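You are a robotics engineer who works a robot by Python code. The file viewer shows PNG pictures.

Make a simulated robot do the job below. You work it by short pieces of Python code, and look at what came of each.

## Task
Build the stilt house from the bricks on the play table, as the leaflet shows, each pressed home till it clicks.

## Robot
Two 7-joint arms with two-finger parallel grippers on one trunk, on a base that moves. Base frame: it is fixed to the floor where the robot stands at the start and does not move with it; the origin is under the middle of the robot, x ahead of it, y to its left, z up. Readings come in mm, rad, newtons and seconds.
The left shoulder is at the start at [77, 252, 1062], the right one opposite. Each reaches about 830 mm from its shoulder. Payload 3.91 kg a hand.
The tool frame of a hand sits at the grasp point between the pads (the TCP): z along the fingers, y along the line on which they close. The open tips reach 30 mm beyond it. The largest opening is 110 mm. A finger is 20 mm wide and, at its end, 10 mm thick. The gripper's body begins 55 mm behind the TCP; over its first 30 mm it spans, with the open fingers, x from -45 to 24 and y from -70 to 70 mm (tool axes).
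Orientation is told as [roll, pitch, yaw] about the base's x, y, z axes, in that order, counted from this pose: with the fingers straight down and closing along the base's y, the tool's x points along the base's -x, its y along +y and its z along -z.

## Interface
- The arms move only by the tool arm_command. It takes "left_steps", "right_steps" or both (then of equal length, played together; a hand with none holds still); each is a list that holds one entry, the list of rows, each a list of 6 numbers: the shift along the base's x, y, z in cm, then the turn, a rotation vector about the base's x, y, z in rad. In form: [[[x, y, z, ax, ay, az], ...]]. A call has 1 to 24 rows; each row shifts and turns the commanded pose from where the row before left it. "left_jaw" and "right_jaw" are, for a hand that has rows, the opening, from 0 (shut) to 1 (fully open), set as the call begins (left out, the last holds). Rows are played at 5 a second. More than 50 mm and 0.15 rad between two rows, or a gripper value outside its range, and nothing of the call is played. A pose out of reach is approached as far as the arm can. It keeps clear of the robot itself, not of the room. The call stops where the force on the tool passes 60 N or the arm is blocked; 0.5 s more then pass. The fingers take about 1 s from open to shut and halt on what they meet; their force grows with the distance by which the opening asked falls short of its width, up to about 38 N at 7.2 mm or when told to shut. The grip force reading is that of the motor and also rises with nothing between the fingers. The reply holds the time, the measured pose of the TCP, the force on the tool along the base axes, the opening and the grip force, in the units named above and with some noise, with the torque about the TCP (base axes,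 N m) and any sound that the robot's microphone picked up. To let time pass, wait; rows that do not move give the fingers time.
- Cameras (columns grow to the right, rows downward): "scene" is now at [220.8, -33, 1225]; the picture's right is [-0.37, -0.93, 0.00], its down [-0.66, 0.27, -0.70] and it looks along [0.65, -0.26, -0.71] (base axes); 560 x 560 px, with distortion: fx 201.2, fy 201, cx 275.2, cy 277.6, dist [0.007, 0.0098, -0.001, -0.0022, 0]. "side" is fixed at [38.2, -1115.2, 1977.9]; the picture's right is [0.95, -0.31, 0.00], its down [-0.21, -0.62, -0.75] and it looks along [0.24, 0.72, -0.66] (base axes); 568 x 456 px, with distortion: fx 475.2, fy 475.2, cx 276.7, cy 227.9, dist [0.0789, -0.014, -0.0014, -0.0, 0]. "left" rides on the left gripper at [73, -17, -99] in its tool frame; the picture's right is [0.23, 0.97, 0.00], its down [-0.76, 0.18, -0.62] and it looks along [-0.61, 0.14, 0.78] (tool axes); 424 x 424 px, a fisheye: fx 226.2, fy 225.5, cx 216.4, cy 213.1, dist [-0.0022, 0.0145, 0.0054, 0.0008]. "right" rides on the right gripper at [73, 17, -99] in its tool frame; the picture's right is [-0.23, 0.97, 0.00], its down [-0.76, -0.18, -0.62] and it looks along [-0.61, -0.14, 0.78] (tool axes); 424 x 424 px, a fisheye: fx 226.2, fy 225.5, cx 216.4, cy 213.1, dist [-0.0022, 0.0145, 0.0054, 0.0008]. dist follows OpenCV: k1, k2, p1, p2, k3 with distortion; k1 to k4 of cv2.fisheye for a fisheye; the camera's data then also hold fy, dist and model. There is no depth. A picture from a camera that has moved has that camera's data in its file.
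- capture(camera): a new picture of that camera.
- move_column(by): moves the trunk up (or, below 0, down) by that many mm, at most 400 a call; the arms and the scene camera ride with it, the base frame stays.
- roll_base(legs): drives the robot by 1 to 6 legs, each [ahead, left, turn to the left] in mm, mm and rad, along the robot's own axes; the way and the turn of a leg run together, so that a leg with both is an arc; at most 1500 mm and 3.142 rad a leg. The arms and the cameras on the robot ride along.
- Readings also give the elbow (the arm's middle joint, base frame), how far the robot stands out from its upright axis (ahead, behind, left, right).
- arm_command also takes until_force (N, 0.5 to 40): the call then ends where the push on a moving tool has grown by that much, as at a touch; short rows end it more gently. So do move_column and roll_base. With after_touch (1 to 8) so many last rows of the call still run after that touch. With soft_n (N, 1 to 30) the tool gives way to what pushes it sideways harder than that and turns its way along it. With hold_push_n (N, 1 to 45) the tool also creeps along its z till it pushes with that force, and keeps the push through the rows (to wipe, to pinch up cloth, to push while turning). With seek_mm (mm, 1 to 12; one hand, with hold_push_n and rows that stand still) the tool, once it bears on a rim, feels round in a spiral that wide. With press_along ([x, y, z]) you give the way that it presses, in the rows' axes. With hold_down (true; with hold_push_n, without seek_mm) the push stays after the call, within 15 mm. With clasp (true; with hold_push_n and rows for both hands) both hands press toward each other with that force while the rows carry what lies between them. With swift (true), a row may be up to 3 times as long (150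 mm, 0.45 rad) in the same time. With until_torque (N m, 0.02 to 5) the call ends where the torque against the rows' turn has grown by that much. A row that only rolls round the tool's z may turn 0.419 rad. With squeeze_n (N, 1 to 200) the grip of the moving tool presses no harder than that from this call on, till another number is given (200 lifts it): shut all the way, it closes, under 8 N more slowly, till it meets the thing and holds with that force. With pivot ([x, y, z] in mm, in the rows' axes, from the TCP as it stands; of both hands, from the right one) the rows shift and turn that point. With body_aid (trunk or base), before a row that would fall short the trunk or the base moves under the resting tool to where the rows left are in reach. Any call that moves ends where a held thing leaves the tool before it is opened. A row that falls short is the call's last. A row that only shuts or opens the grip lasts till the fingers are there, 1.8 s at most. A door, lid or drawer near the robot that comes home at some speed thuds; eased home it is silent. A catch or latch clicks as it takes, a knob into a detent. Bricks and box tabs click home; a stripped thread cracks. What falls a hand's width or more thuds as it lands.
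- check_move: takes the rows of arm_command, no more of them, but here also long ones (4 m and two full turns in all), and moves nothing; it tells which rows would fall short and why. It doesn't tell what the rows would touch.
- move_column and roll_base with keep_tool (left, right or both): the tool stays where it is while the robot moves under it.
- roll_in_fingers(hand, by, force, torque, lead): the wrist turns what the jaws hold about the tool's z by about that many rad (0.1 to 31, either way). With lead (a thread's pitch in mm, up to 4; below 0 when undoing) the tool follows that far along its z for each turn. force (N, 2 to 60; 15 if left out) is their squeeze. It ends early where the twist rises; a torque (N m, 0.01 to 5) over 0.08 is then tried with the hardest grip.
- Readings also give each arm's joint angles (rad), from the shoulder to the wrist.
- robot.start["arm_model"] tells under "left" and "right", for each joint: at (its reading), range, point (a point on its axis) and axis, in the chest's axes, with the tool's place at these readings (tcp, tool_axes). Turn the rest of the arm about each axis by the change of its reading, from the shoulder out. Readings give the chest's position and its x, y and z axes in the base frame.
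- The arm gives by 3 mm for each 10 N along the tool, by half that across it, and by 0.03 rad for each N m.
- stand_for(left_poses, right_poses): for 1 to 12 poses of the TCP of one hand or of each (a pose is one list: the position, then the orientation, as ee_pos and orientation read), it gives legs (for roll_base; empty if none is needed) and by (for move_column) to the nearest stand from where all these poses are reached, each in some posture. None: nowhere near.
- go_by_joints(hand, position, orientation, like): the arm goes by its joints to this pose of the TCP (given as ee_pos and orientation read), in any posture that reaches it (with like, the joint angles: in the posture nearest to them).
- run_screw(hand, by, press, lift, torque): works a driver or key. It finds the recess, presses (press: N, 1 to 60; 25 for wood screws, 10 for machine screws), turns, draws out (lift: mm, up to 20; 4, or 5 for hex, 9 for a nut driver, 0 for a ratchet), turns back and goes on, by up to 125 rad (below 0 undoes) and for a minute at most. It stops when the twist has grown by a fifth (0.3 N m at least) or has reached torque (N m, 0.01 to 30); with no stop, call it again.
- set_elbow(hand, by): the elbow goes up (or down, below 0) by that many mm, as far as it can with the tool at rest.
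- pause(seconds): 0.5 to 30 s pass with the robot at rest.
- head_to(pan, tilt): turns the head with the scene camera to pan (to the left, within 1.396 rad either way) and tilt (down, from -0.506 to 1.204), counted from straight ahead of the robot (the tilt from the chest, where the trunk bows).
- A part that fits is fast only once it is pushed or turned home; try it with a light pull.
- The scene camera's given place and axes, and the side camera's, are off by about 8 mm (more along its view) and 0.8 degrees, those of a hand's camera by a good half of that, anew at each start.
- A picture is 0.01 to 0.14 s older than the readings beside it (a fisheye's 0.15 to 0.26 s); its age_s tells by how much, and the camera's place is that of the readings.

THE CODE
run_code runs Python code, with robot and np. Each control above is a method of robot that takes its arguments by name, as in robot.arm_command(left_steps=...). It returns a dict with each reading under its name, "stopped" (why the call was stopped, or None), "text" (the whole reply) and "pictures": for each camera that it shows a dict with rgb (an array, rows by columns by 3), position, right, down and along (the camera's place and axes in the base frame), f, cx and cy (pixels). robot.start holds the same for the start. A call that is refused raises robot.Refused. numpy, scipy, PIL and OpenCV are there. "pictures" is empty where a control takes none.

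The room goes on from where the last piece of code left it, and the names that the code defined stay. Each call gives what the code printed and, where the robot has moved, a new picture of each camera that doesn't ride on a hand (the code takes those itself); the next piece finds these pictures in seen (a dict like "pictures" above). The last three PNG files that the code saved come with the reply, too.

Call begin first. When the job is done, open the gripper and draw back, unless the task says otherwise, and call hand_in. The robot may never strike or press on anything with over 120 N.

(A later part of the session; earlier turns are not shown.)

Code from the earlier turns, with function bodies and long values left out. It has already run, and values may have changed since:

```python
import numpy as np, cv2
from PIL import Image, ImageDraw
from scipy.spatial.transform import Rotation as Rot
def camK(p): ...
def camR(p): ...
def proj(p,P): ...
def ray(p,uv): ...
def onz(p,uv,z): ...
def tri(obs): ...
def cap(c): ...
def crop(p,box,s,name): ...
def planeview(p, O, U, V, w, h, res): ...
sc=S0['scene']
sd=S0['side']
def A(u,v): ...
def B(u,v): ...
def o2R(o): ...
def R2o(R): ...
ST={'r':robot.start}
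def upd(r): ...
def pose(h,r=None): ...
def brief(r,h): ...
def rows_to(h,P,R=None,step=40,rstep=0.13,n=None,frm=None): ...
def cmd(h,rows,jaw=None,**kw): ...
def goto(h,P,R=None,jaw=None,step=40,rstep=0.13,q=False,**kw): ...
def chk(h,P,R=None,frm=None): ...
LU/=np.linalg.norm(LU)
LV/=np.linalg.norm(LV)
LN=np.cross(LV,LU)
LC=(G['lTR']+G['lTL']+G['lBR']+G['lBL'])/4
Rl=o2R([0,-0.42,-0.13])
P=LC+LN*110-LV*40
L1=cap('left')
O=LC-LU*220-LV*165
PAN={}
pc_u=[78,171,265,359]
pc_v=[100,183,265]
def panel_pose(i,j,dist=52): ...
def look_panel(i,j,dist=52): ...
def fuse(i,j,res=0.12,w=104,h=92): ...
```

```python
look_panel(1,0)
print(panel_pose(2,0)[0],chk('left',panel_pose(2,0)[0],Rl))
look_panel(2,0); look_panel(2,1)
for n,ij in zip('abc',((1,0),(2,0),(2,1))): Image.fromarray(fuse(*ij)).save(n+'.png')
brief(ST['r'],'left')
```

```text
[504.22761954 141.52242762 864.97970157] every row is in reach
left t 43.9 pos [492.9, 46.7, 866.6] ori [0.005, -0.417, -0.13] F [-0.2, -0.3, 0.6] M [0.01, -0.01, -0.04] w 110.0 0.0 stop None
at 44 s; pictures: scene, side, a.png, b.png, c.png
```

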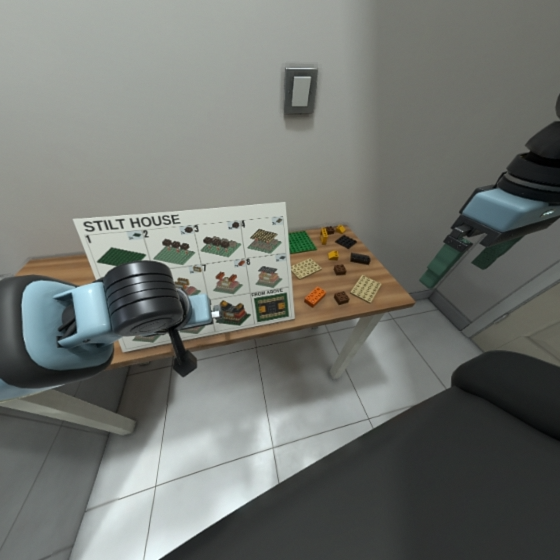

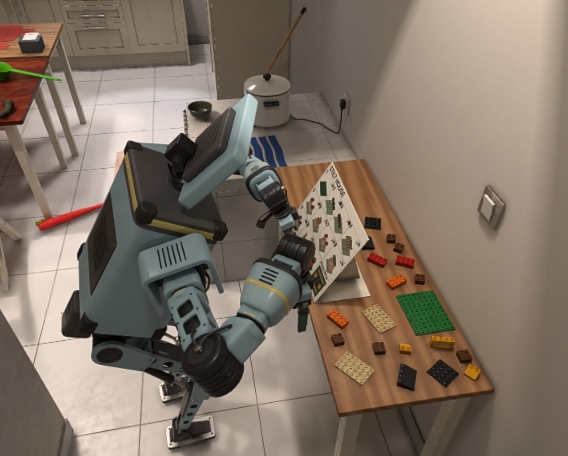

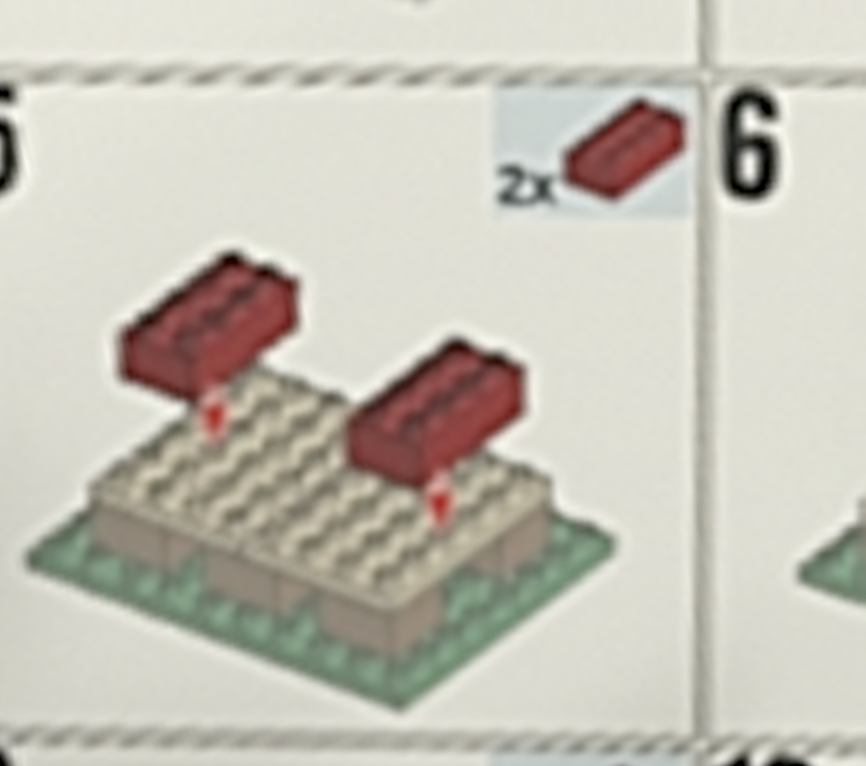

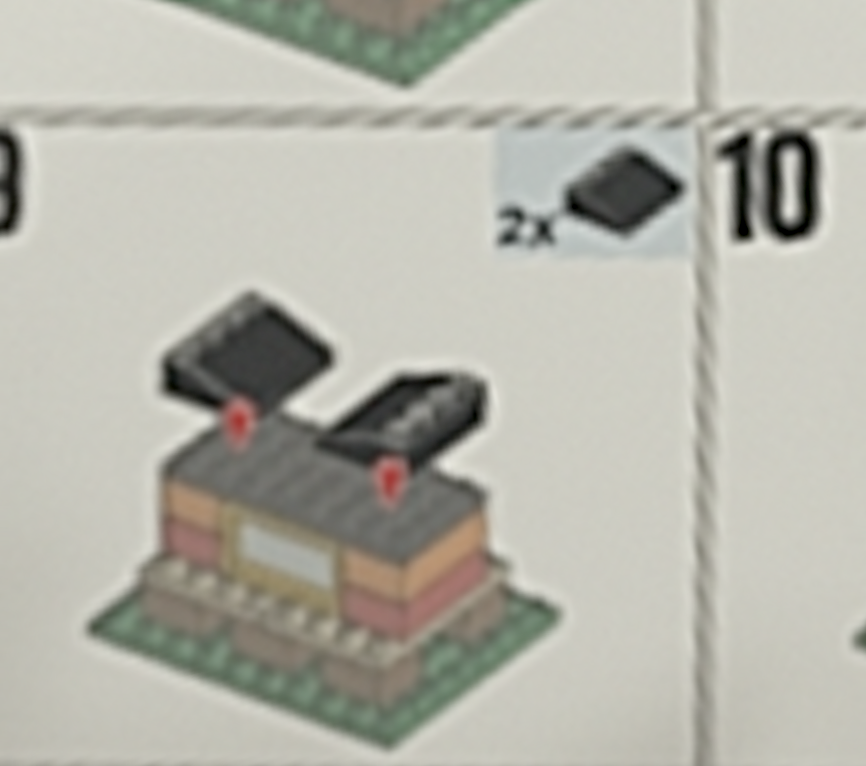

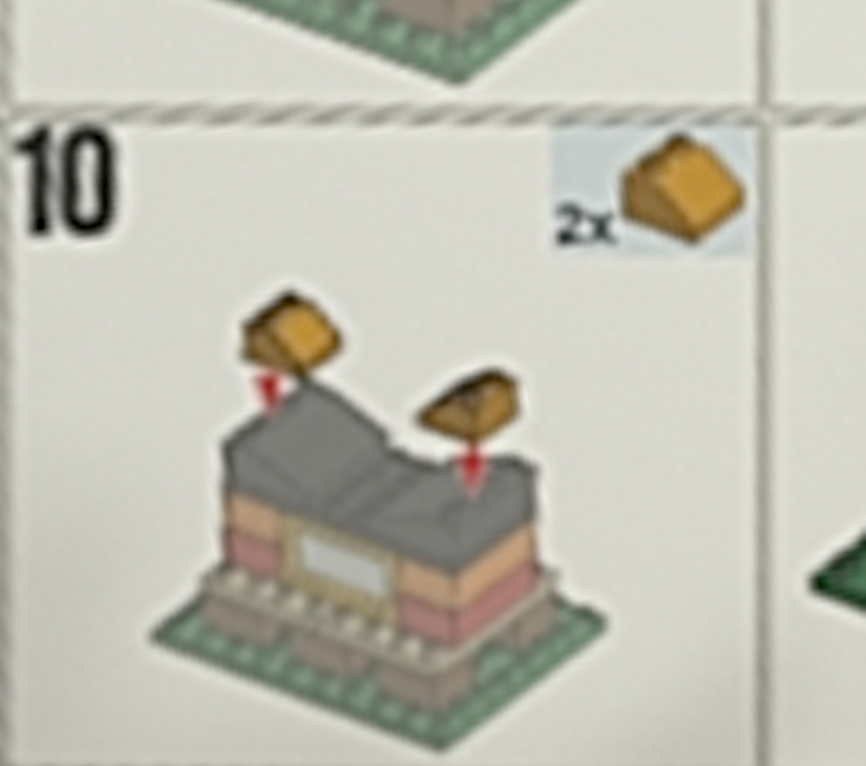

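```python
look_panel(2,2); look_panel(2,3)
goto('left',panel_pose(1,1,70)[0],Rl,q=True)
look_panel(0,0)
for n,ij in zip('abc',((2,2),(2,3),(0,0))): Image.fromarray(fuse(*ij,w=116,h=100)).save(n+'.png')
brief(ST['r'],'left')
```

```text
left t 59.8 pos [586.5, 128.9, 1010.4] ori [0.002, -0.423, -0.136] F [0.0, -0.8, -0.2] M [0.02, 0.0, -0.03] w 110.0 0.0 stop None
at 60 s; pictures: scene, side, a.png, b.png, c.png
```

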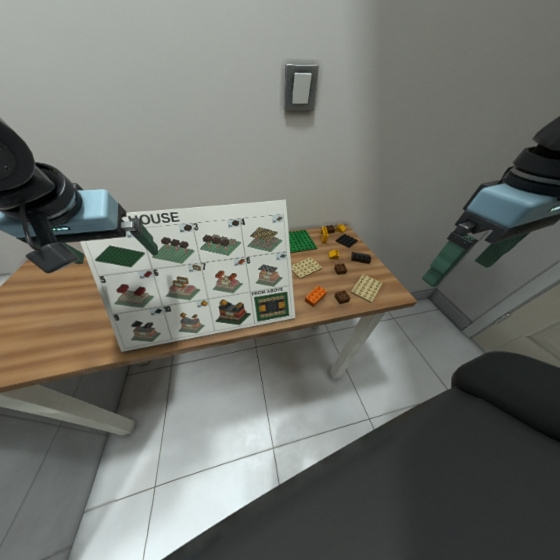

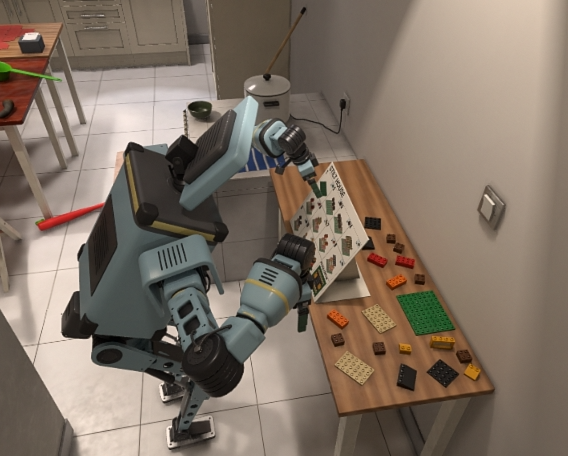

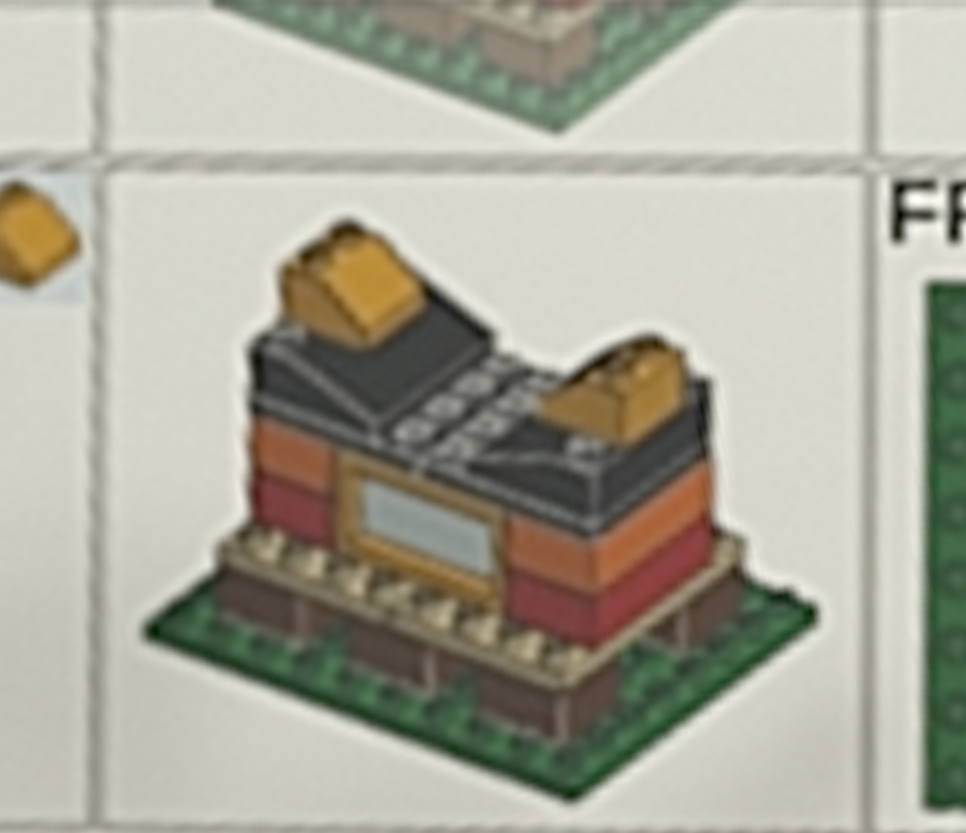

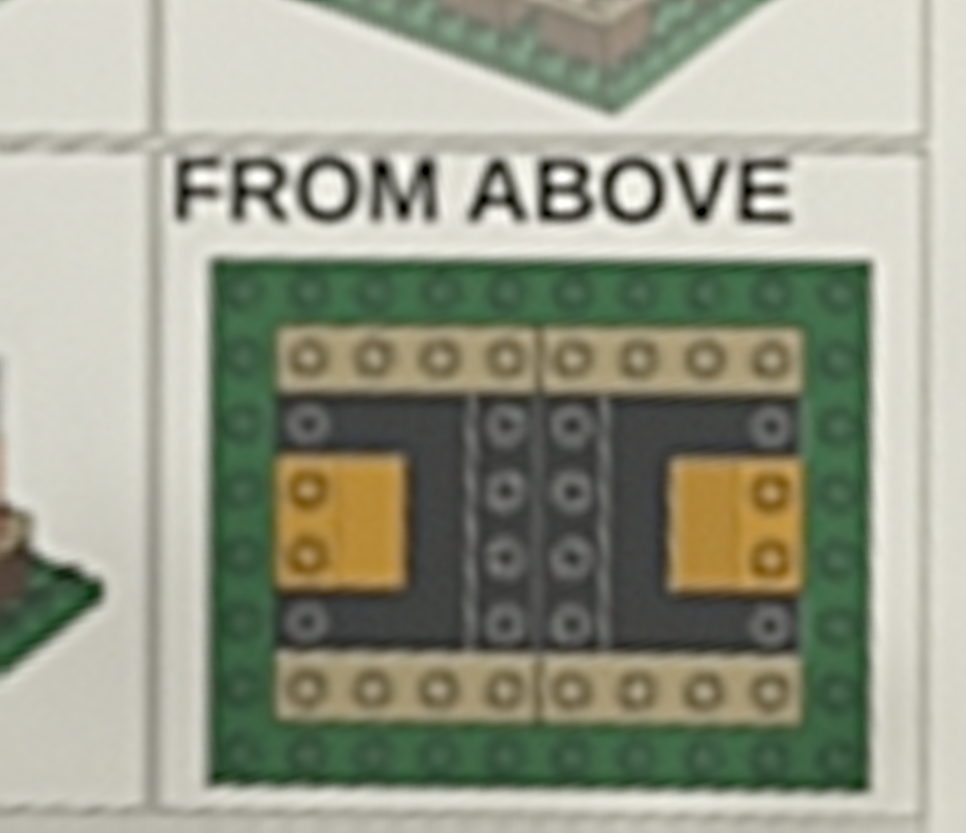

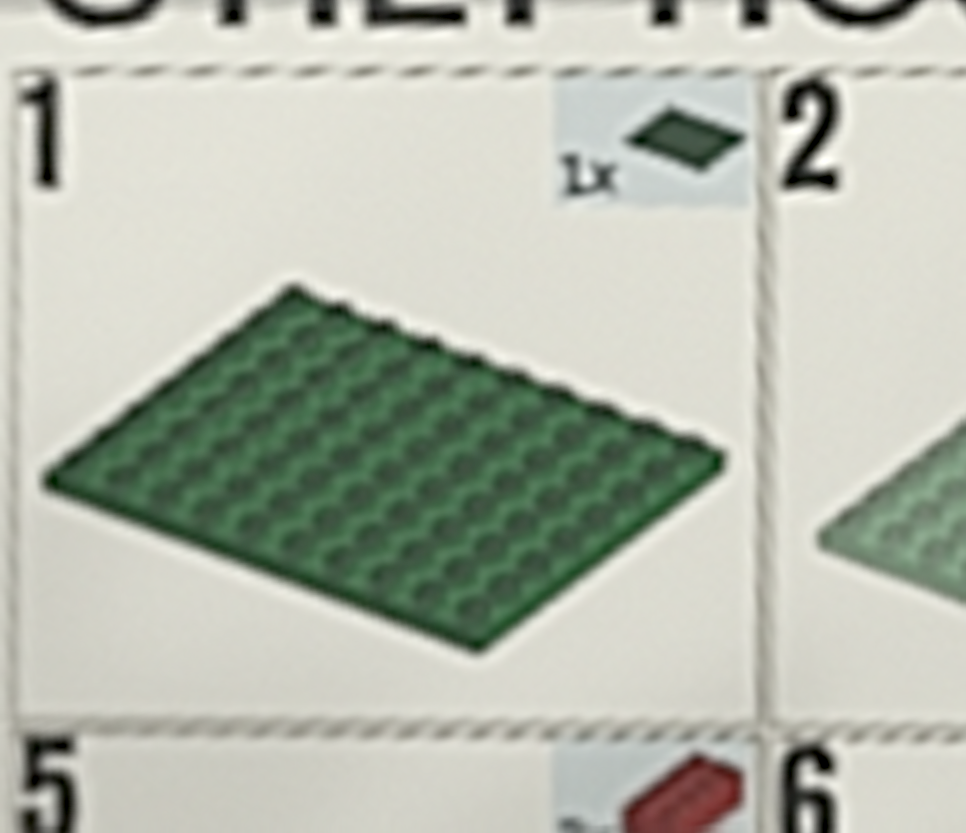

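```python
r=goto('left',[560,129,1130],Rl)
for P in ([700,60,1160],[740,60,1160],[780,100,1160]):
    print(P,chk('left',P,[0,-0.15,-0.13]))
print(ST['r']['text'])
crop(seen['side'],(50,80,380,456),3,'a.png')
```

```text
left t 61.6 pos [561.3, 127.0, 1129.3] ori [0.004, -0.418, -0.128] F [-0.8, 0.5, -0.1] M [-0.03, -0.01, -0.03] w 110.0 0.2 stop None
[700, 60, 1160] left hand would fall short: row 5, 6 (row 5: the arm is stretched; short by 6.0 mm and 0.017 rad; no clear posture reaches the last pose from here; it does with the base 100.0 mm ahead and 0.0 to the left and the trunk moved by 150.0; it does with the tool turned by [-0.07, -0.524, 0.0] rad about the base axes; with body_aid the robot looks for a place from which the rows are in reach)
[740, 60, 1160] left hand would fall short: row 5, 6 (row 5: the arm is stretched; short by 30.0 mm and 0.035 rad; no clear posture reaches the last pose from here; it does with the base 200.0 mm ahead and 0.0 to the left; with body_aid the robot looks for a place from which the rows are in reach)
[780, 100, 1160] left hand would fall short: row 4, 5, 6 (row 4: the arm is stretched; short by 13.0 mm and 0.017 rad; no clear posture reaches the last pose from here; it does with the base 200.0 mm ahead and 0.0 to the left; with body_aid the robot looks for a place from which the rows are in reach)
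time: 61.6
left_ee_pos: [561.3, 127.0, 1129.3]
left_orientation: [0.004, -0.418, -0.128]
left_force: [-0.8, 0.5, -0.1]
left_moment: [-0.03, -0.01, -0.03]
left_gripper_width: 110.0
left_finger_force: 0.2
left_joint angles: [2.449, 0.494, -1.253, 1.609, 1.511, -1.799, 0.979]
left_elbow: [364.8, 383.3, 1164.3]
right_ee_pos: [328.9, -391.2, 1035.4]
right_orientation: [-0.001, 0.0, 0.001]
right_force: [-0.5, -0.3, 0.4]
right_moment: [0.0, 0.0, -0.03]
right_gripper_width: 109.8
right_finger_force: 0.0
right_joint angles: [0.745, 1.815, 0.281, 2.25, -1.084, 1.765, -2.403]
right_elbow: [91.4, -574.5, 1151.9]
left joints allow a turn about the tool's z of: [3.84, -1.92]
trunk travel left (down, up): [-325.0, 189.0]
robot x, y, heading: [-1.5, 4.0, -0.002]
stands out: [589.0, 312.0, 459.0, 649.0]
chest position: [59.7, -0.5, 1070.0]
chest axes: [[0.8448, 0.0, -0.535], [0.0, 1.0, -0.0001], [0.535, 0.0001, 0.8448]]
head pan, tilt: [-0.382, 0.791]
at 62 s; pictures: scene, side, a.png
```

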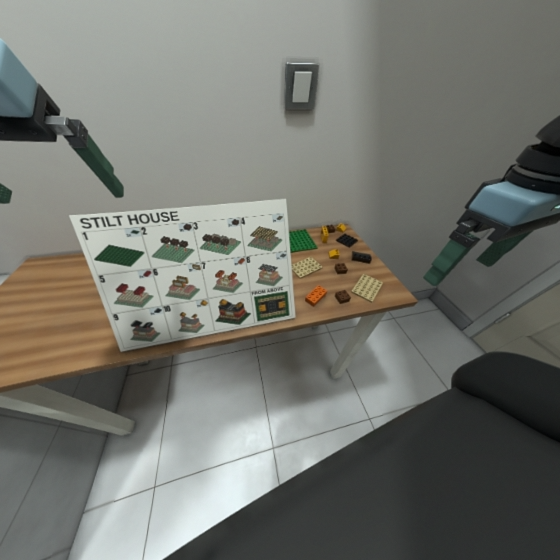

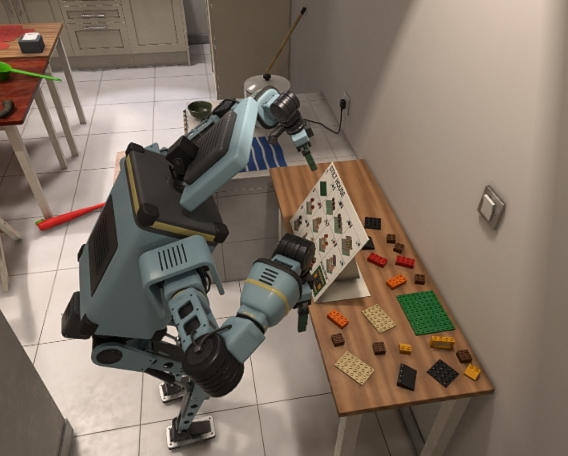

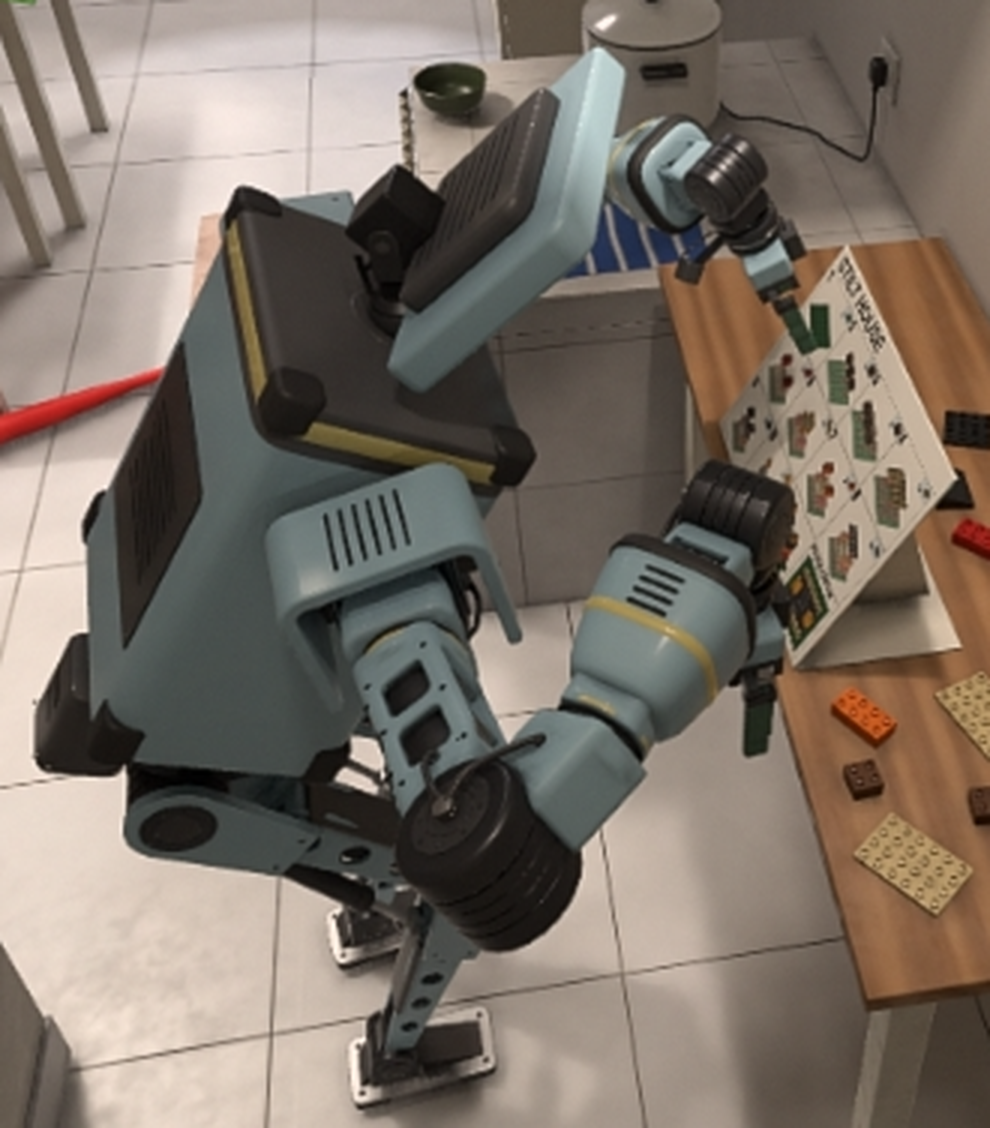

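```python
r=goto('left',[470,150,1170],[0,-0.1,-0.13])
r=upd(robot.roll_base(legs=[[220,0,0]])); print(r['text'])
```

```text
left t 62.8 pos [469.0, 150.9, 1171.5] ori [-0.002, -0.102, -0.132] F [0.6, 0.0, -0.3] M [-0.01, 0.04, 0.0] w 110.0 0.0 stop None
time: 64.9
left_ee_pos: [691.6, 150.4, 1171.2]
left_orientation: [0.0, -0.102, -0.134]
left_force: [-0.6, -0.7, -0.3]
left_moment: [0.01, 0.04, 0.02]
left_gripper_width: 110.0
left_finger_force: 0.1
left_joint angles: [2.672, 0.553, -1.374, 1.611, 1.995, -1.948, 1.049]
left_elbow: [554.8, 402.2, 1219.9]
right_ee_pos: [549.6, -393.0, 1034.7]
right_orientation: [-0.001, 0.0, -0.001]
right_force: [0.1, 0.4, -0.5]
right_moment: [-0.03, -0.02, 0.01]
right_gripper_width: 109.8
right_finger_force: 0.1
right_joint angles: [0.745, 1.813, 0.281, 2.25, -1.086, 1.763, -2.403]
right_elbow: [308.6, -570.5, 1153.6]
trunk travel left (down, up): [-324.0, 191.0]
robot x, y, heading: [222.0, 0.8, -0.0]
stands out: [509.0, 311.0, 474.0, 649.0]
chest position: [283.3, 0.1, 1072.4]
chest axes: [[0.8447, -0.0019, -0.5352], [0.0023, 1.0, 0.0], [0.5352, -0.0012, 0.8447]]
head pan, tilt: [-0.382, 0.791]
at 65 s; pictures: scene, side
```

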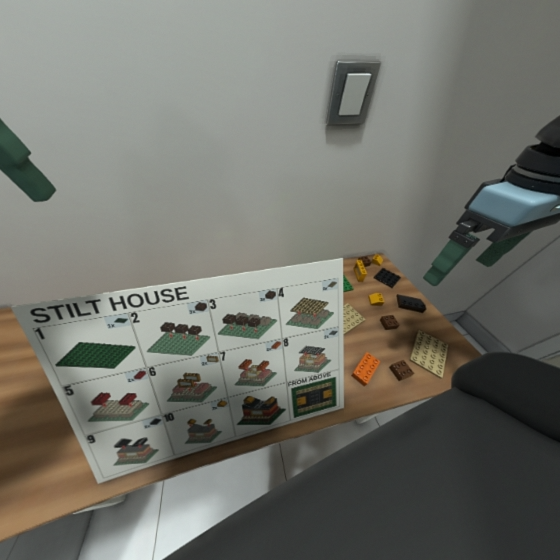

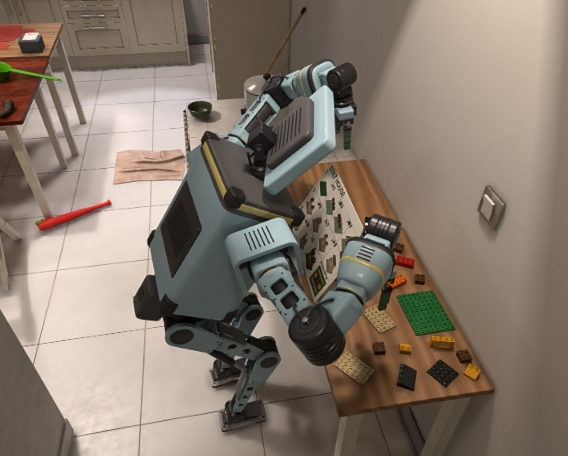

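```python
s2=seen['scene']
print('switch',tri([(sc,(302,86)),(sd,(491,207)),(s2,(354,93))]))
print(chk('left',[810,100,1120],[0,0,-0.13]))
print(chk('right',[730,-400,1000],[0,0,-0.13]))
goto('left',[810,100,1120],[0,0,-0.13]); goto('right',[730,-400,1000],[0,0,-0.13])
robot.pause(seconds=0.5)
L2=cap('left'); R2=cap('right')
def show(p,name,s=2.5,flip=True,box=None):
    im=p['rgb'] if isinstance(p,dict) else p
    im=Image.fromarray(im)
    if box: im=im.crop(box)
    if flip: im=im.rotate(180)
    im.resize((int(im.width*s),int(im.height*s)),Image.LANCZOS).save(name)
show(L2,'a.png'); show(R2,'b.png')
```

```text
switch (array([ 866.16322337, -365.62951026, 1197.70802091]), [2.494233034814537, 3.0809517472166603, 3.174231947072148])
every row is in reach
every row is in reach
left t 66.3 pos [808.2, 100.7, 1120.3] ori [0.001, -0.002, -0.127] F [-0.2, 0.4, -0.7] M [0.03, 0.01, 0.01] w 110.0 0.0 stop None
right t 67.7 pos [730.3, -399.3, 999.7] ori [-0.003, 0.001, -0.126] F [-0.2, 0.1, 0.1] M [0.02, 0.02, 0.01] w 109.8 0.1 stop None
at 68 s; pictures: scene, side, a.png, b.png
```

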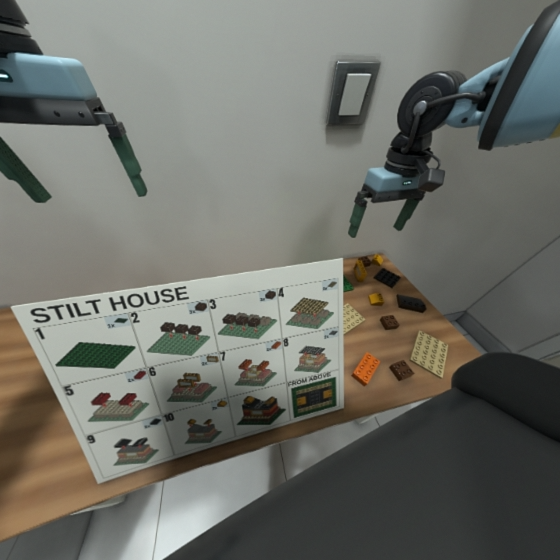

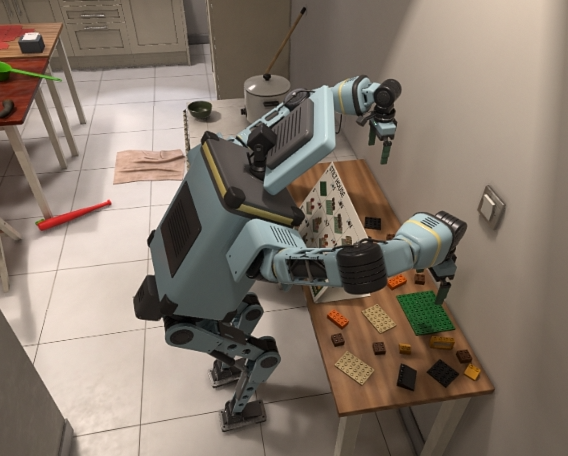

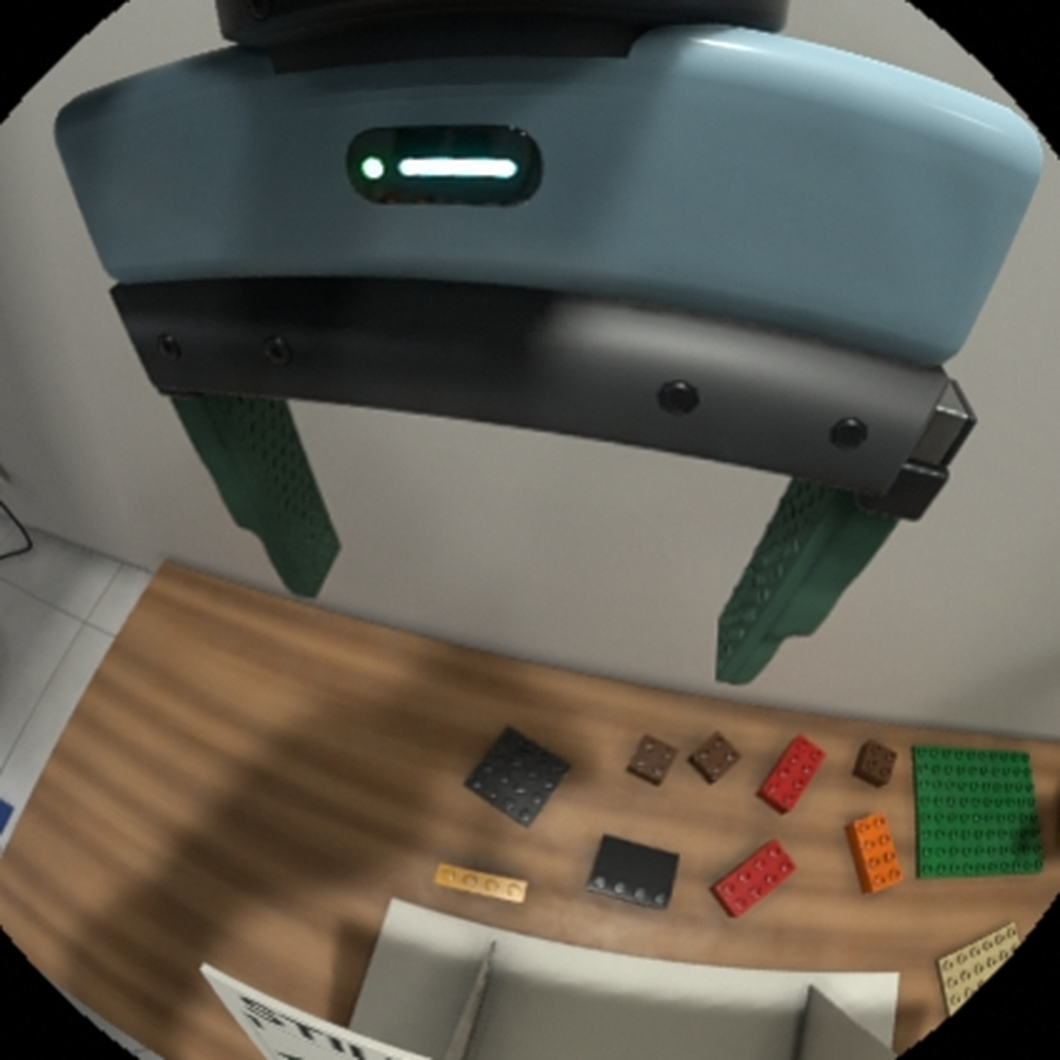

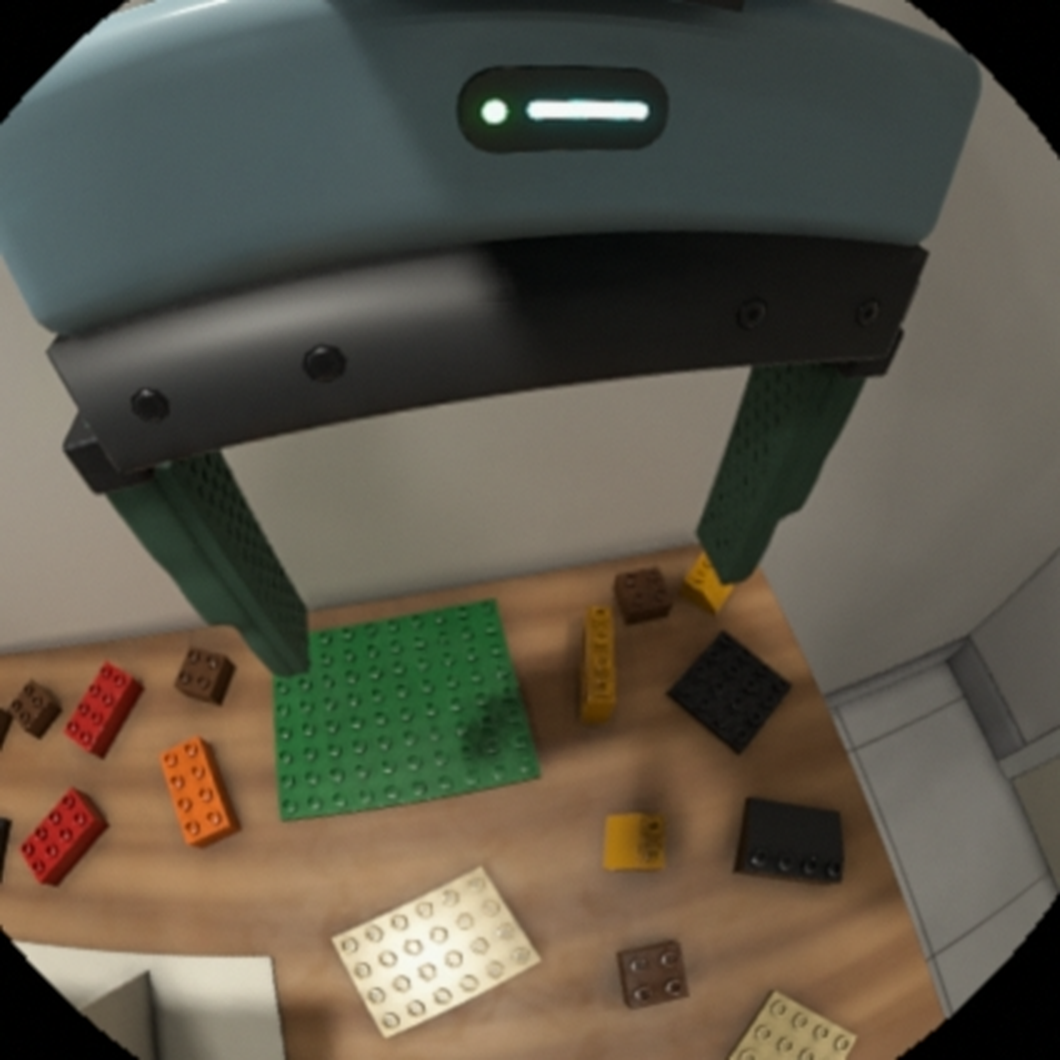

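```python
def F(u,v,s=2.5): return (423.5-u/s,423.5-v/s)
for nm,a,b in [('gNL',(918,877),(281,820)),('orange',(868,892),(197,846)),('leafbase',(898,973),(272,958)),('tan',(937,960),(332,938))]:
    print(nm,tri([(L2,F(*a)),(R2,F(*b))]))
def topmap(p,z,x0,x1,y0,y1,res,grid=50):
    # up = +x, left = +y
    im=planeview(p,[x1,y1,z],[0,-1,0],[-1,0,0],y1-y0,x1-x0,res).copy()
    if grid:
        for x in range(int(np.ceil(x0/grid))*grid,int(x1),grid):
            v=int(round((x1-x)/res)); cv2.line(im,(0,v),(12,v),(255,255,255),1); cv2.putText(im,str(x),(14,v+4),0,0.4,(255,255,255),1)
            for y in range(int(np.ceil(y0/grid))*grid,int(y1),grid):
                u=int(round((y1-y)/res)); cv2.drawMarker(im,(u,v),(0,255,255),cv2.MARKER_CROSS,5,1)
        for y in range(int(np.ceil(y0/grid))*grid,int(y1),grid):
            u=int(round((y1-y)/res)); cv2.putText(im,str(y),(u-15,12),0,0.4,(255,255,255),1)
    return im
Image.fromarray(topmap(L2,770,600,1000,-400,300,0.6)).save('a.png')
Image.fromarray(topmap(R2,770,450,950,-680,-50,0.6)).save('b.png')
```

```text
gNL (array([ 748.79202874, -255.60611397,  761.28214159]), [0.3497983881566463, 0.34979838815654485])
orange (array([ 742.39153551, -197.70246911,  766.31757488]), [0.43420470443386466, 0.43420470443379117])
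leafbase (array([ 667.49493316, -228.61192524,  759.18025148]), [0.3282478997323796, 0.32824789973249724])
tan (array([ 671.95473845, -268.75883774,  761.88278831]), [0.4258669415775453, 0.42586694157779226])
at 68 s; pictures: a.png, b.png
```

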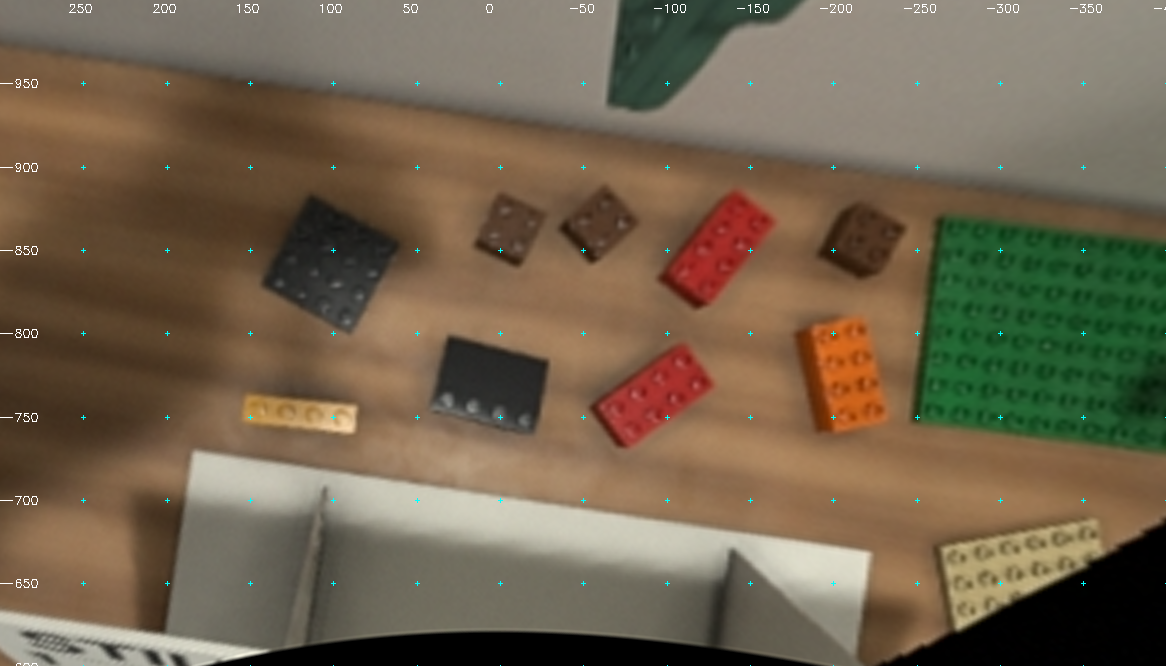

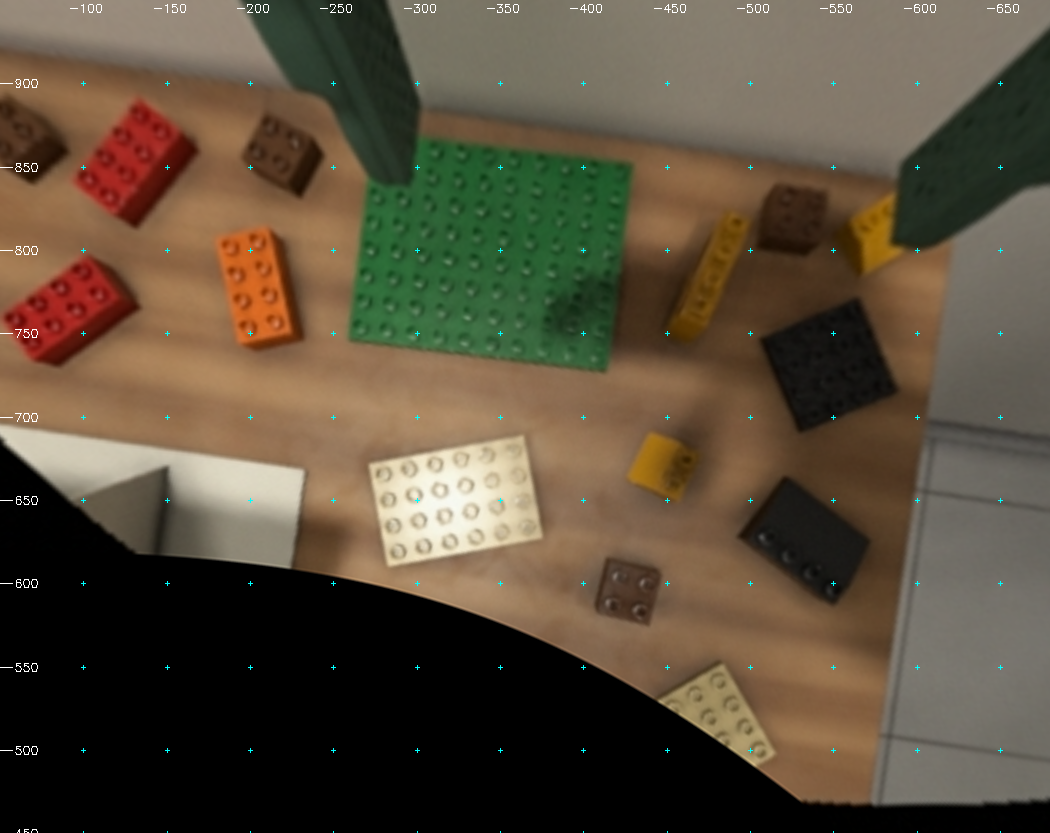

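```python
def snap(h,wait=0.5):
    if wait: upd(robot.pause(seconds=wait))
    r=robot.capture(camera=h); p=r['pictures'][h]
    if h+'_ee_pos' in r: upd(r)
    p['tp'],p['tR']=pose(h); p['w']=ST['r'][h+'_gripper_width']; p['hand']=h
    return p
goto('left',[650,300,1150],[0,-0.1,-0.13])
goto('right',[740,-360,860],[0,0,-0.13])
for i in range(4):
    p=snap('right')
    print(p['tp'],R2o(p['tR']).round(4),p['position'],(p['tR'].T@(p['position']-p['tp'])).round(2),(camR(p)@p['tR']).round(4).ravel())
print(ST['r']['text'])
show(p,'a.png')
```

```text
left t 70.0 pos [650.5, 299.9, 1149.3] ori [-0.004, -0.1, -0.133] F [-0.1, 0.0, 0.0] M [-0.01, -0.04, -0.02] w 110.0 0.1 stop None
right t 71.2 pos [742.2, -360.9, 856.4] ori [0.001, 0.004, -0.132] F [-0.2, 0.6, -0.2] M [0.02, 0.01, 0.01] w 109.8 0.1 stop None
[ 742.1 -360.9  856.7] [ 0.001  0.004 -0.132] [ 673.2 -336.4  956.5] [ 71.92  15.32 -99.5 ] [-2.277e-01  9.737e-01 -6.000e-04 -7.599e-01 -1.781e-01 -6.252e-01
 -6.089e-01 -1.419e-01  7.805e-01]
[ 742.1 -360.9  856.8] [ 0.001  0.004 -0.132] [ 673.2 -336.4  956.5] [ 71.92  15.32 -99.4 ] [-2.278e-01  9.737e-01 -7.000e-04 -7.598e-01 -1.782e-01 -6.252e-01
 -6.089e-01 -1.419e-01  7.805e-01]
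[ 742.1 -360.9  856.8] [ 0.001  0.004 -0.132] [ 673.2 -336.4  956.5] [ 71.92  15.32 -99.4 ] [-2.279e-01  9.737e-01 -8.000e-04 -7.598e-01 -1.784e-01 -6.252e-01
 -6.089e-01 -1.419e-01  7.805e-01]
[ 742.1 -360.9  856.7] [ 0.001  0.004 -0.132] [ 673.2 -336.4  956.5] [ 71.92  15.32 -99.5 ] [-2.279e-01  9.737e-01 -7.000e-04 -7.598e-01 -1.783e-01 -6.252e-01
 -6.089e-01 -1.419e-01  7.805e-01]
time: 73.2
left_ee_pos: [651.7, 300.6, 1148.6]
left_orientation: [-0.007, -0.098, -0.133]
left_force: [0.1, -0.1, -0.2]
left_mean force: [-0.17, 0.06, -0.16]
left_moment: [0.0, 0.02, -0.01]
left_gripper_width: 110.0
left_finger_force: 0.0
left_joint angles: [2.705, 0.991, -1.414, 1.841, 2.016, -2.004, 0.846]
left_elbow: [471.9, 515.4, 1177.6]
right_ee_pos: [742.1, -360.9, 856.7]
right_orientation: [0.001, 0.004, -0.132]
right_force: [-0.5, -0.3, 0.2]
right_mean force: [-0.46, 0.24, -0.23]
right_moment: [-0.02, 0.01, 0.02]
right_gripper_width: 109.8
right_finger_force: 0.1
right_joint angles: [-0.307, 2.349, 0.49, 1.747, -1.122, 1.014, -2.454]
right_elbow: [503.1, -478.5, 1199.3]
trunk travel left (down, up): [-324.0, 191.0]
robot x, y, heading: [222.4, 0.8, -0.0]
stands out: [575.0, 311.0, 586.0, 559.0]
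chest position: [283.0, 0.3, 1073.5]
chest axes: [[0.8457, -0.002, -0.5337], [0.0023, 1.0, 0.0], [0.5337, -0.0012, 0.8457]]
head pan, tilt: [-0.382, 0.791]
at 73 s; pictures: scene, side, a.png
```

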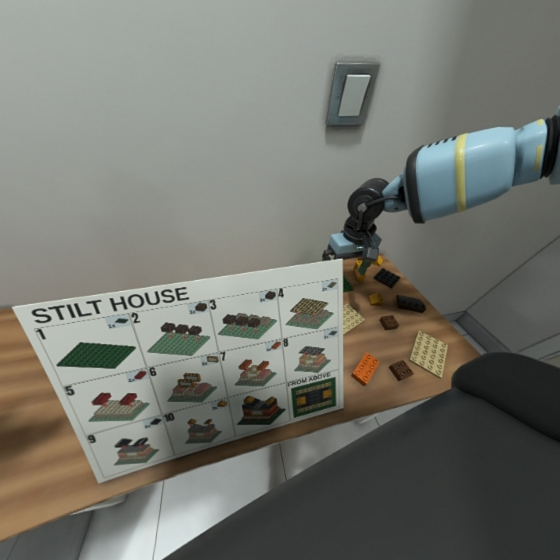

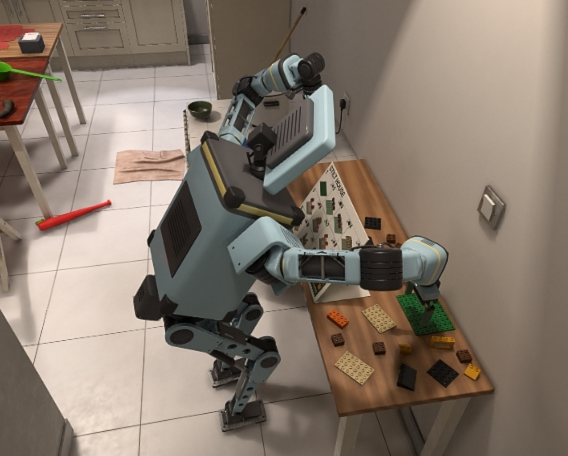

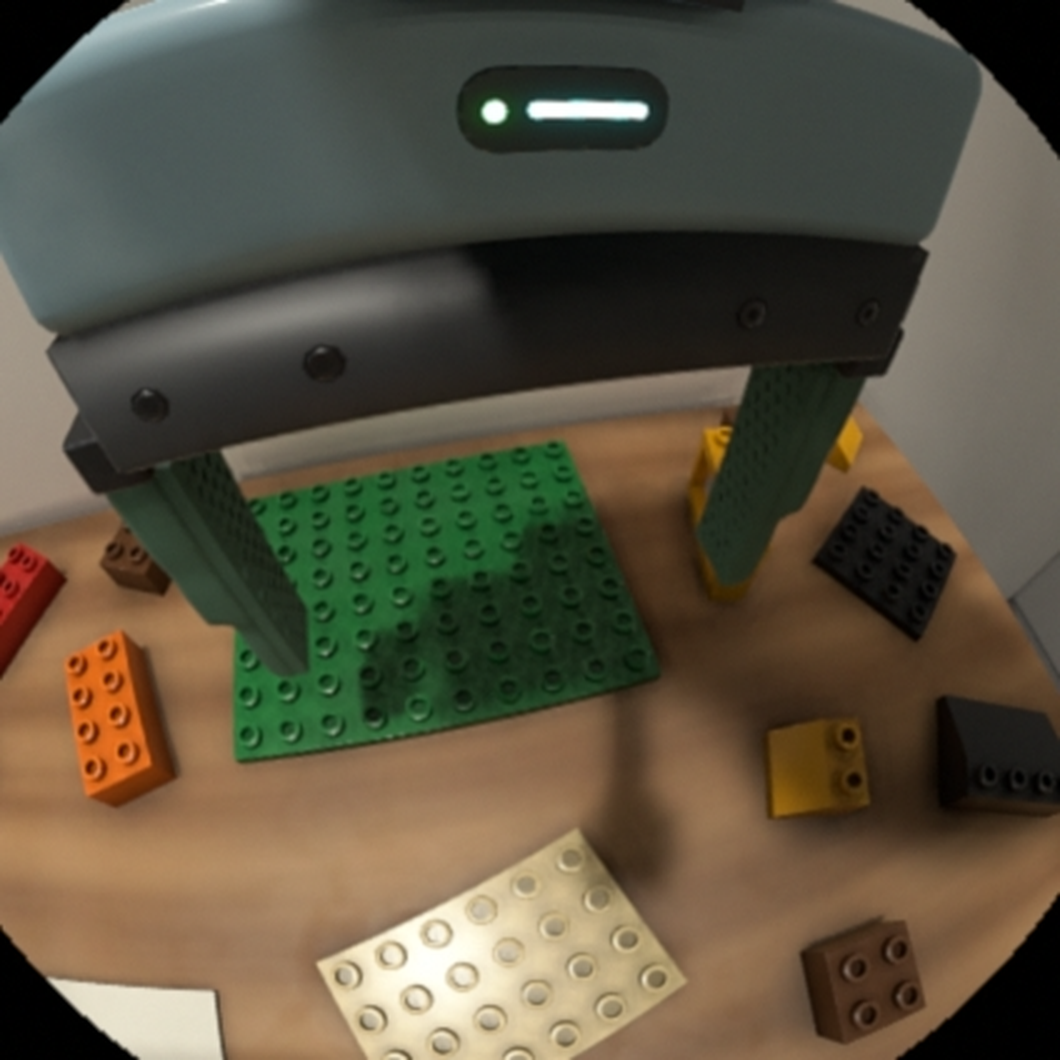

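```python
for yaw in (-1.7,-1.0,-0.6,0.6,1.44,2.0):
    print(yaw,chk('right',[740,-360,880],[0,0,yaw]))
AM=robot.start['arm_model']
def chest(r=None):
    r=r or ST['r']; return np.array(r['chest position'],float),np.array(r['chest axes'],float).T
def fk(h,q,ch=None):
    m=AM[h]; cp,cR=ch or chest()
    R=np.eye(3); t=np.zeros(3); pts=[]; axs=[]
    for i in range(7):
        a=np.array(m['axis'][i]); a/=np.linalg.norm(a); p=np.array(m['point'][i])
        pts.append(R@p+t); axs.append(R@a)
        Ri=Rot.from_rotvec(a*(q[i]-m['at'][i])).as_matrix()
        t=R@(p-Ri@p)+t; R=R@Ri
    tcp=R@np.array(m['tcp'])+t; tR=R@np.array(m['tool_axes']).T
    return cR@tcp+cp,cR@tR,np.array(pts)@cR.T+cp,np.array(axs)@cR.T
for h in('left','right'):
    t,R,pts,axs=fk(h,ST['r'][h+'_joint angles']); print(t.round(1),R2o(R).round(3),ST['r'][h+'_ee_pos'],ST['r'][h+'_elbow']); print(pts.round(0))
```

```text
-1.7 every row is in reach
-1.0 every row is in reach
-0.6 every row is in reach
0.6 every row is in reach
1.44 right hand would fall short: row 3, 4, 5, 6 (row 3: joint 7 at its end (1 is at the shoulder); short by 2.0 mm and 0.122 rad; another posture of the arm reaches the last pose; with body_aid the robot looks for a place from which the rows are in reach)
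2.0 right hand would fall short: row 3, 4, 5, 6 (row 3: joint 7 at its end (1 is at the shoulder); short by 4.0 mm and 0.401 rad; another posture of the arm reaches the last pose; with body_aid the robot looks for a place from which the rows are in reach)
[ 651.6  301.6 1149.7] [-0.004 -0.096 -0.133] [651.7, 300.6, 1148.6] [471.9, 515.4, 1177.6]
[[ 300.  182. 1063.]
 [ 300.  252. 1063.]
 [ 347.  336. 1092.]
 [ 473.  514. 1179.]
 [ 537.  461. 1239.]
 [ 634.  305. 1339.]
 [ 639.  304. 1284.]]
[ 742.6 -360.7  857.8] [ 0.001  0.004 -0.132] [742.1, -360.9, 856.7] [503.1, -478.5, 1199.3]
[[ 299. -182. 1063.]
 [ 299. -252. 1063.]
 [ 353. -323. 1108.]
 [ 502. -479. 1200.]
 [ 593. -455. 1159.]
 [ 743. -361. 1048.]
 [ 743. -361.  993.]]
at 73 s; pictures: scene, side
```

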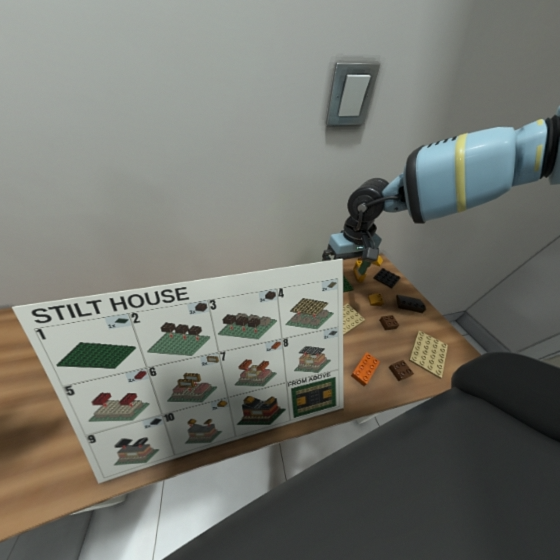

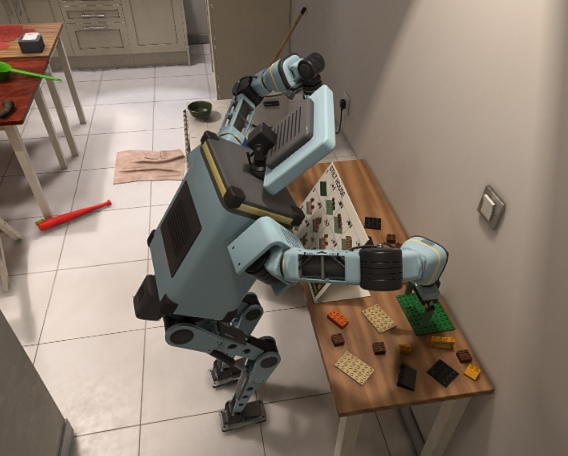

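```python
CAL=[]
def addcal(h,P,o,L):
    r=goto(h,P,o,q=True); p=snap(h); p['q']=ST['r'][h+'_joint angles']; p['ch']=chest(); L.append(p)
    print(np.round(P),p['tp'],R2o(p['tR']).round(3),(p['tR'].T@(p['position']-p['tp'])).round(2),Rot.from_matrix(camR(p)@p['tR']).as_rotvec().round(4),(fk(h,p['q'])[0]-p['tp']).round(1))
for P,o in [([780,-345,850],[0,0,-0.13]),([790,-330,900],[0,0.1,0.3]),([770,-350,860],[0.15,-0.15,-0.13]),([780,-350,860],[0,0,-0.7]),([780,-345,900],[0,0,-1.2]),([785,-345,850],[0,0,-1.7]),([785,-375,870],[0,0,-1.7]),([785,-345,880],[0,0,-2.2]),([770,-360,940],[0,0,-1.7])]:
    addcal('right',P,o,CAL)
ims=[np.array(Image.fromarray(p['rgb'][::-1,::-1])) for p in CAL]
Image.fromarray(np.vstack([np.hstack([i[130:] for i in ims[k:k+3]]) for k in (0,3,6)])).save('a.png')
```

```text
[ 780 -345  850] [ 779.2 -345.4  853.1] [-0.004 -0.006 -0.132] [ 71.09  15.21 -97.59] [ 0.4787  0.5994 -1.7244] [2.  0.9 0.1]
[ 790 -330  900] [ 791.5 -328.8  901.5] [0.003 0.104 0.302] [ 73.18  15.48 -98.89] [ 0.4782  0.6044 -1.7223] [-0.9  0.1 -0.3]
[ 770 -350  860] [ 768.6 -351.2  857.8] [ 0.152 -0.154 -0.13 ] [  71.41   16.09 -100.17] [ 0.4767  0.6032 -1.723 ] [ 0.2 -1.1  0.8]
[ 780 -350  860] [ 780.5 -349.7  861. ] [ 0.003  0.008 -0.698] [ 72.23  16.85 -97.58] [ 0.4785  0.6038 -1.7249] [-0.4 -0.5 -0.9]
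[ 780 -345  900] [ 780.2 -345.9  898.6] [-4.000e-03 -1.000e-03 -1.201e+00] [  73.55   17.1  -100.34] [ 0.4789  0.6031 -1.7239] [-0.1  1.   1. ]
[ 785 -345  850] [ 785.4 -344.8  851.1] [ 0.004 -0.005 -1.7  ] [ 73.24  16.83 -99.3 ] [ 0.4772  0.6047 -1.723 ] [-0.4  1.2  0.6]
[ 785 -375  870] [ 783.6 -372.8  870.7] [-0.003  0.004 -1.7  ] [ 72.11  17.71 -99.07] [ 0.477   0.6019 -1.7245] [-0.7 -1.  -0. ]
[ 785 -345  880] [ 785.8 -347.5  878.4] [-0.004 -0.004 -2.204] [  73.52   17.16 -100.16] [ 0.4764  0.6015 -1.7246] [-0.4  0.9  0.8]
[ 770 -360  940] [ 770.  -358.5  939.2] [ 7.000e-03  1.000e-03 -1.702e+00] [  72.46   17.07 -100.01] [ 0.4783  0.6047 -1.7243] [-2.2 -1.3  0.4]
at 88 s; pictures: scene, side, a.png
```

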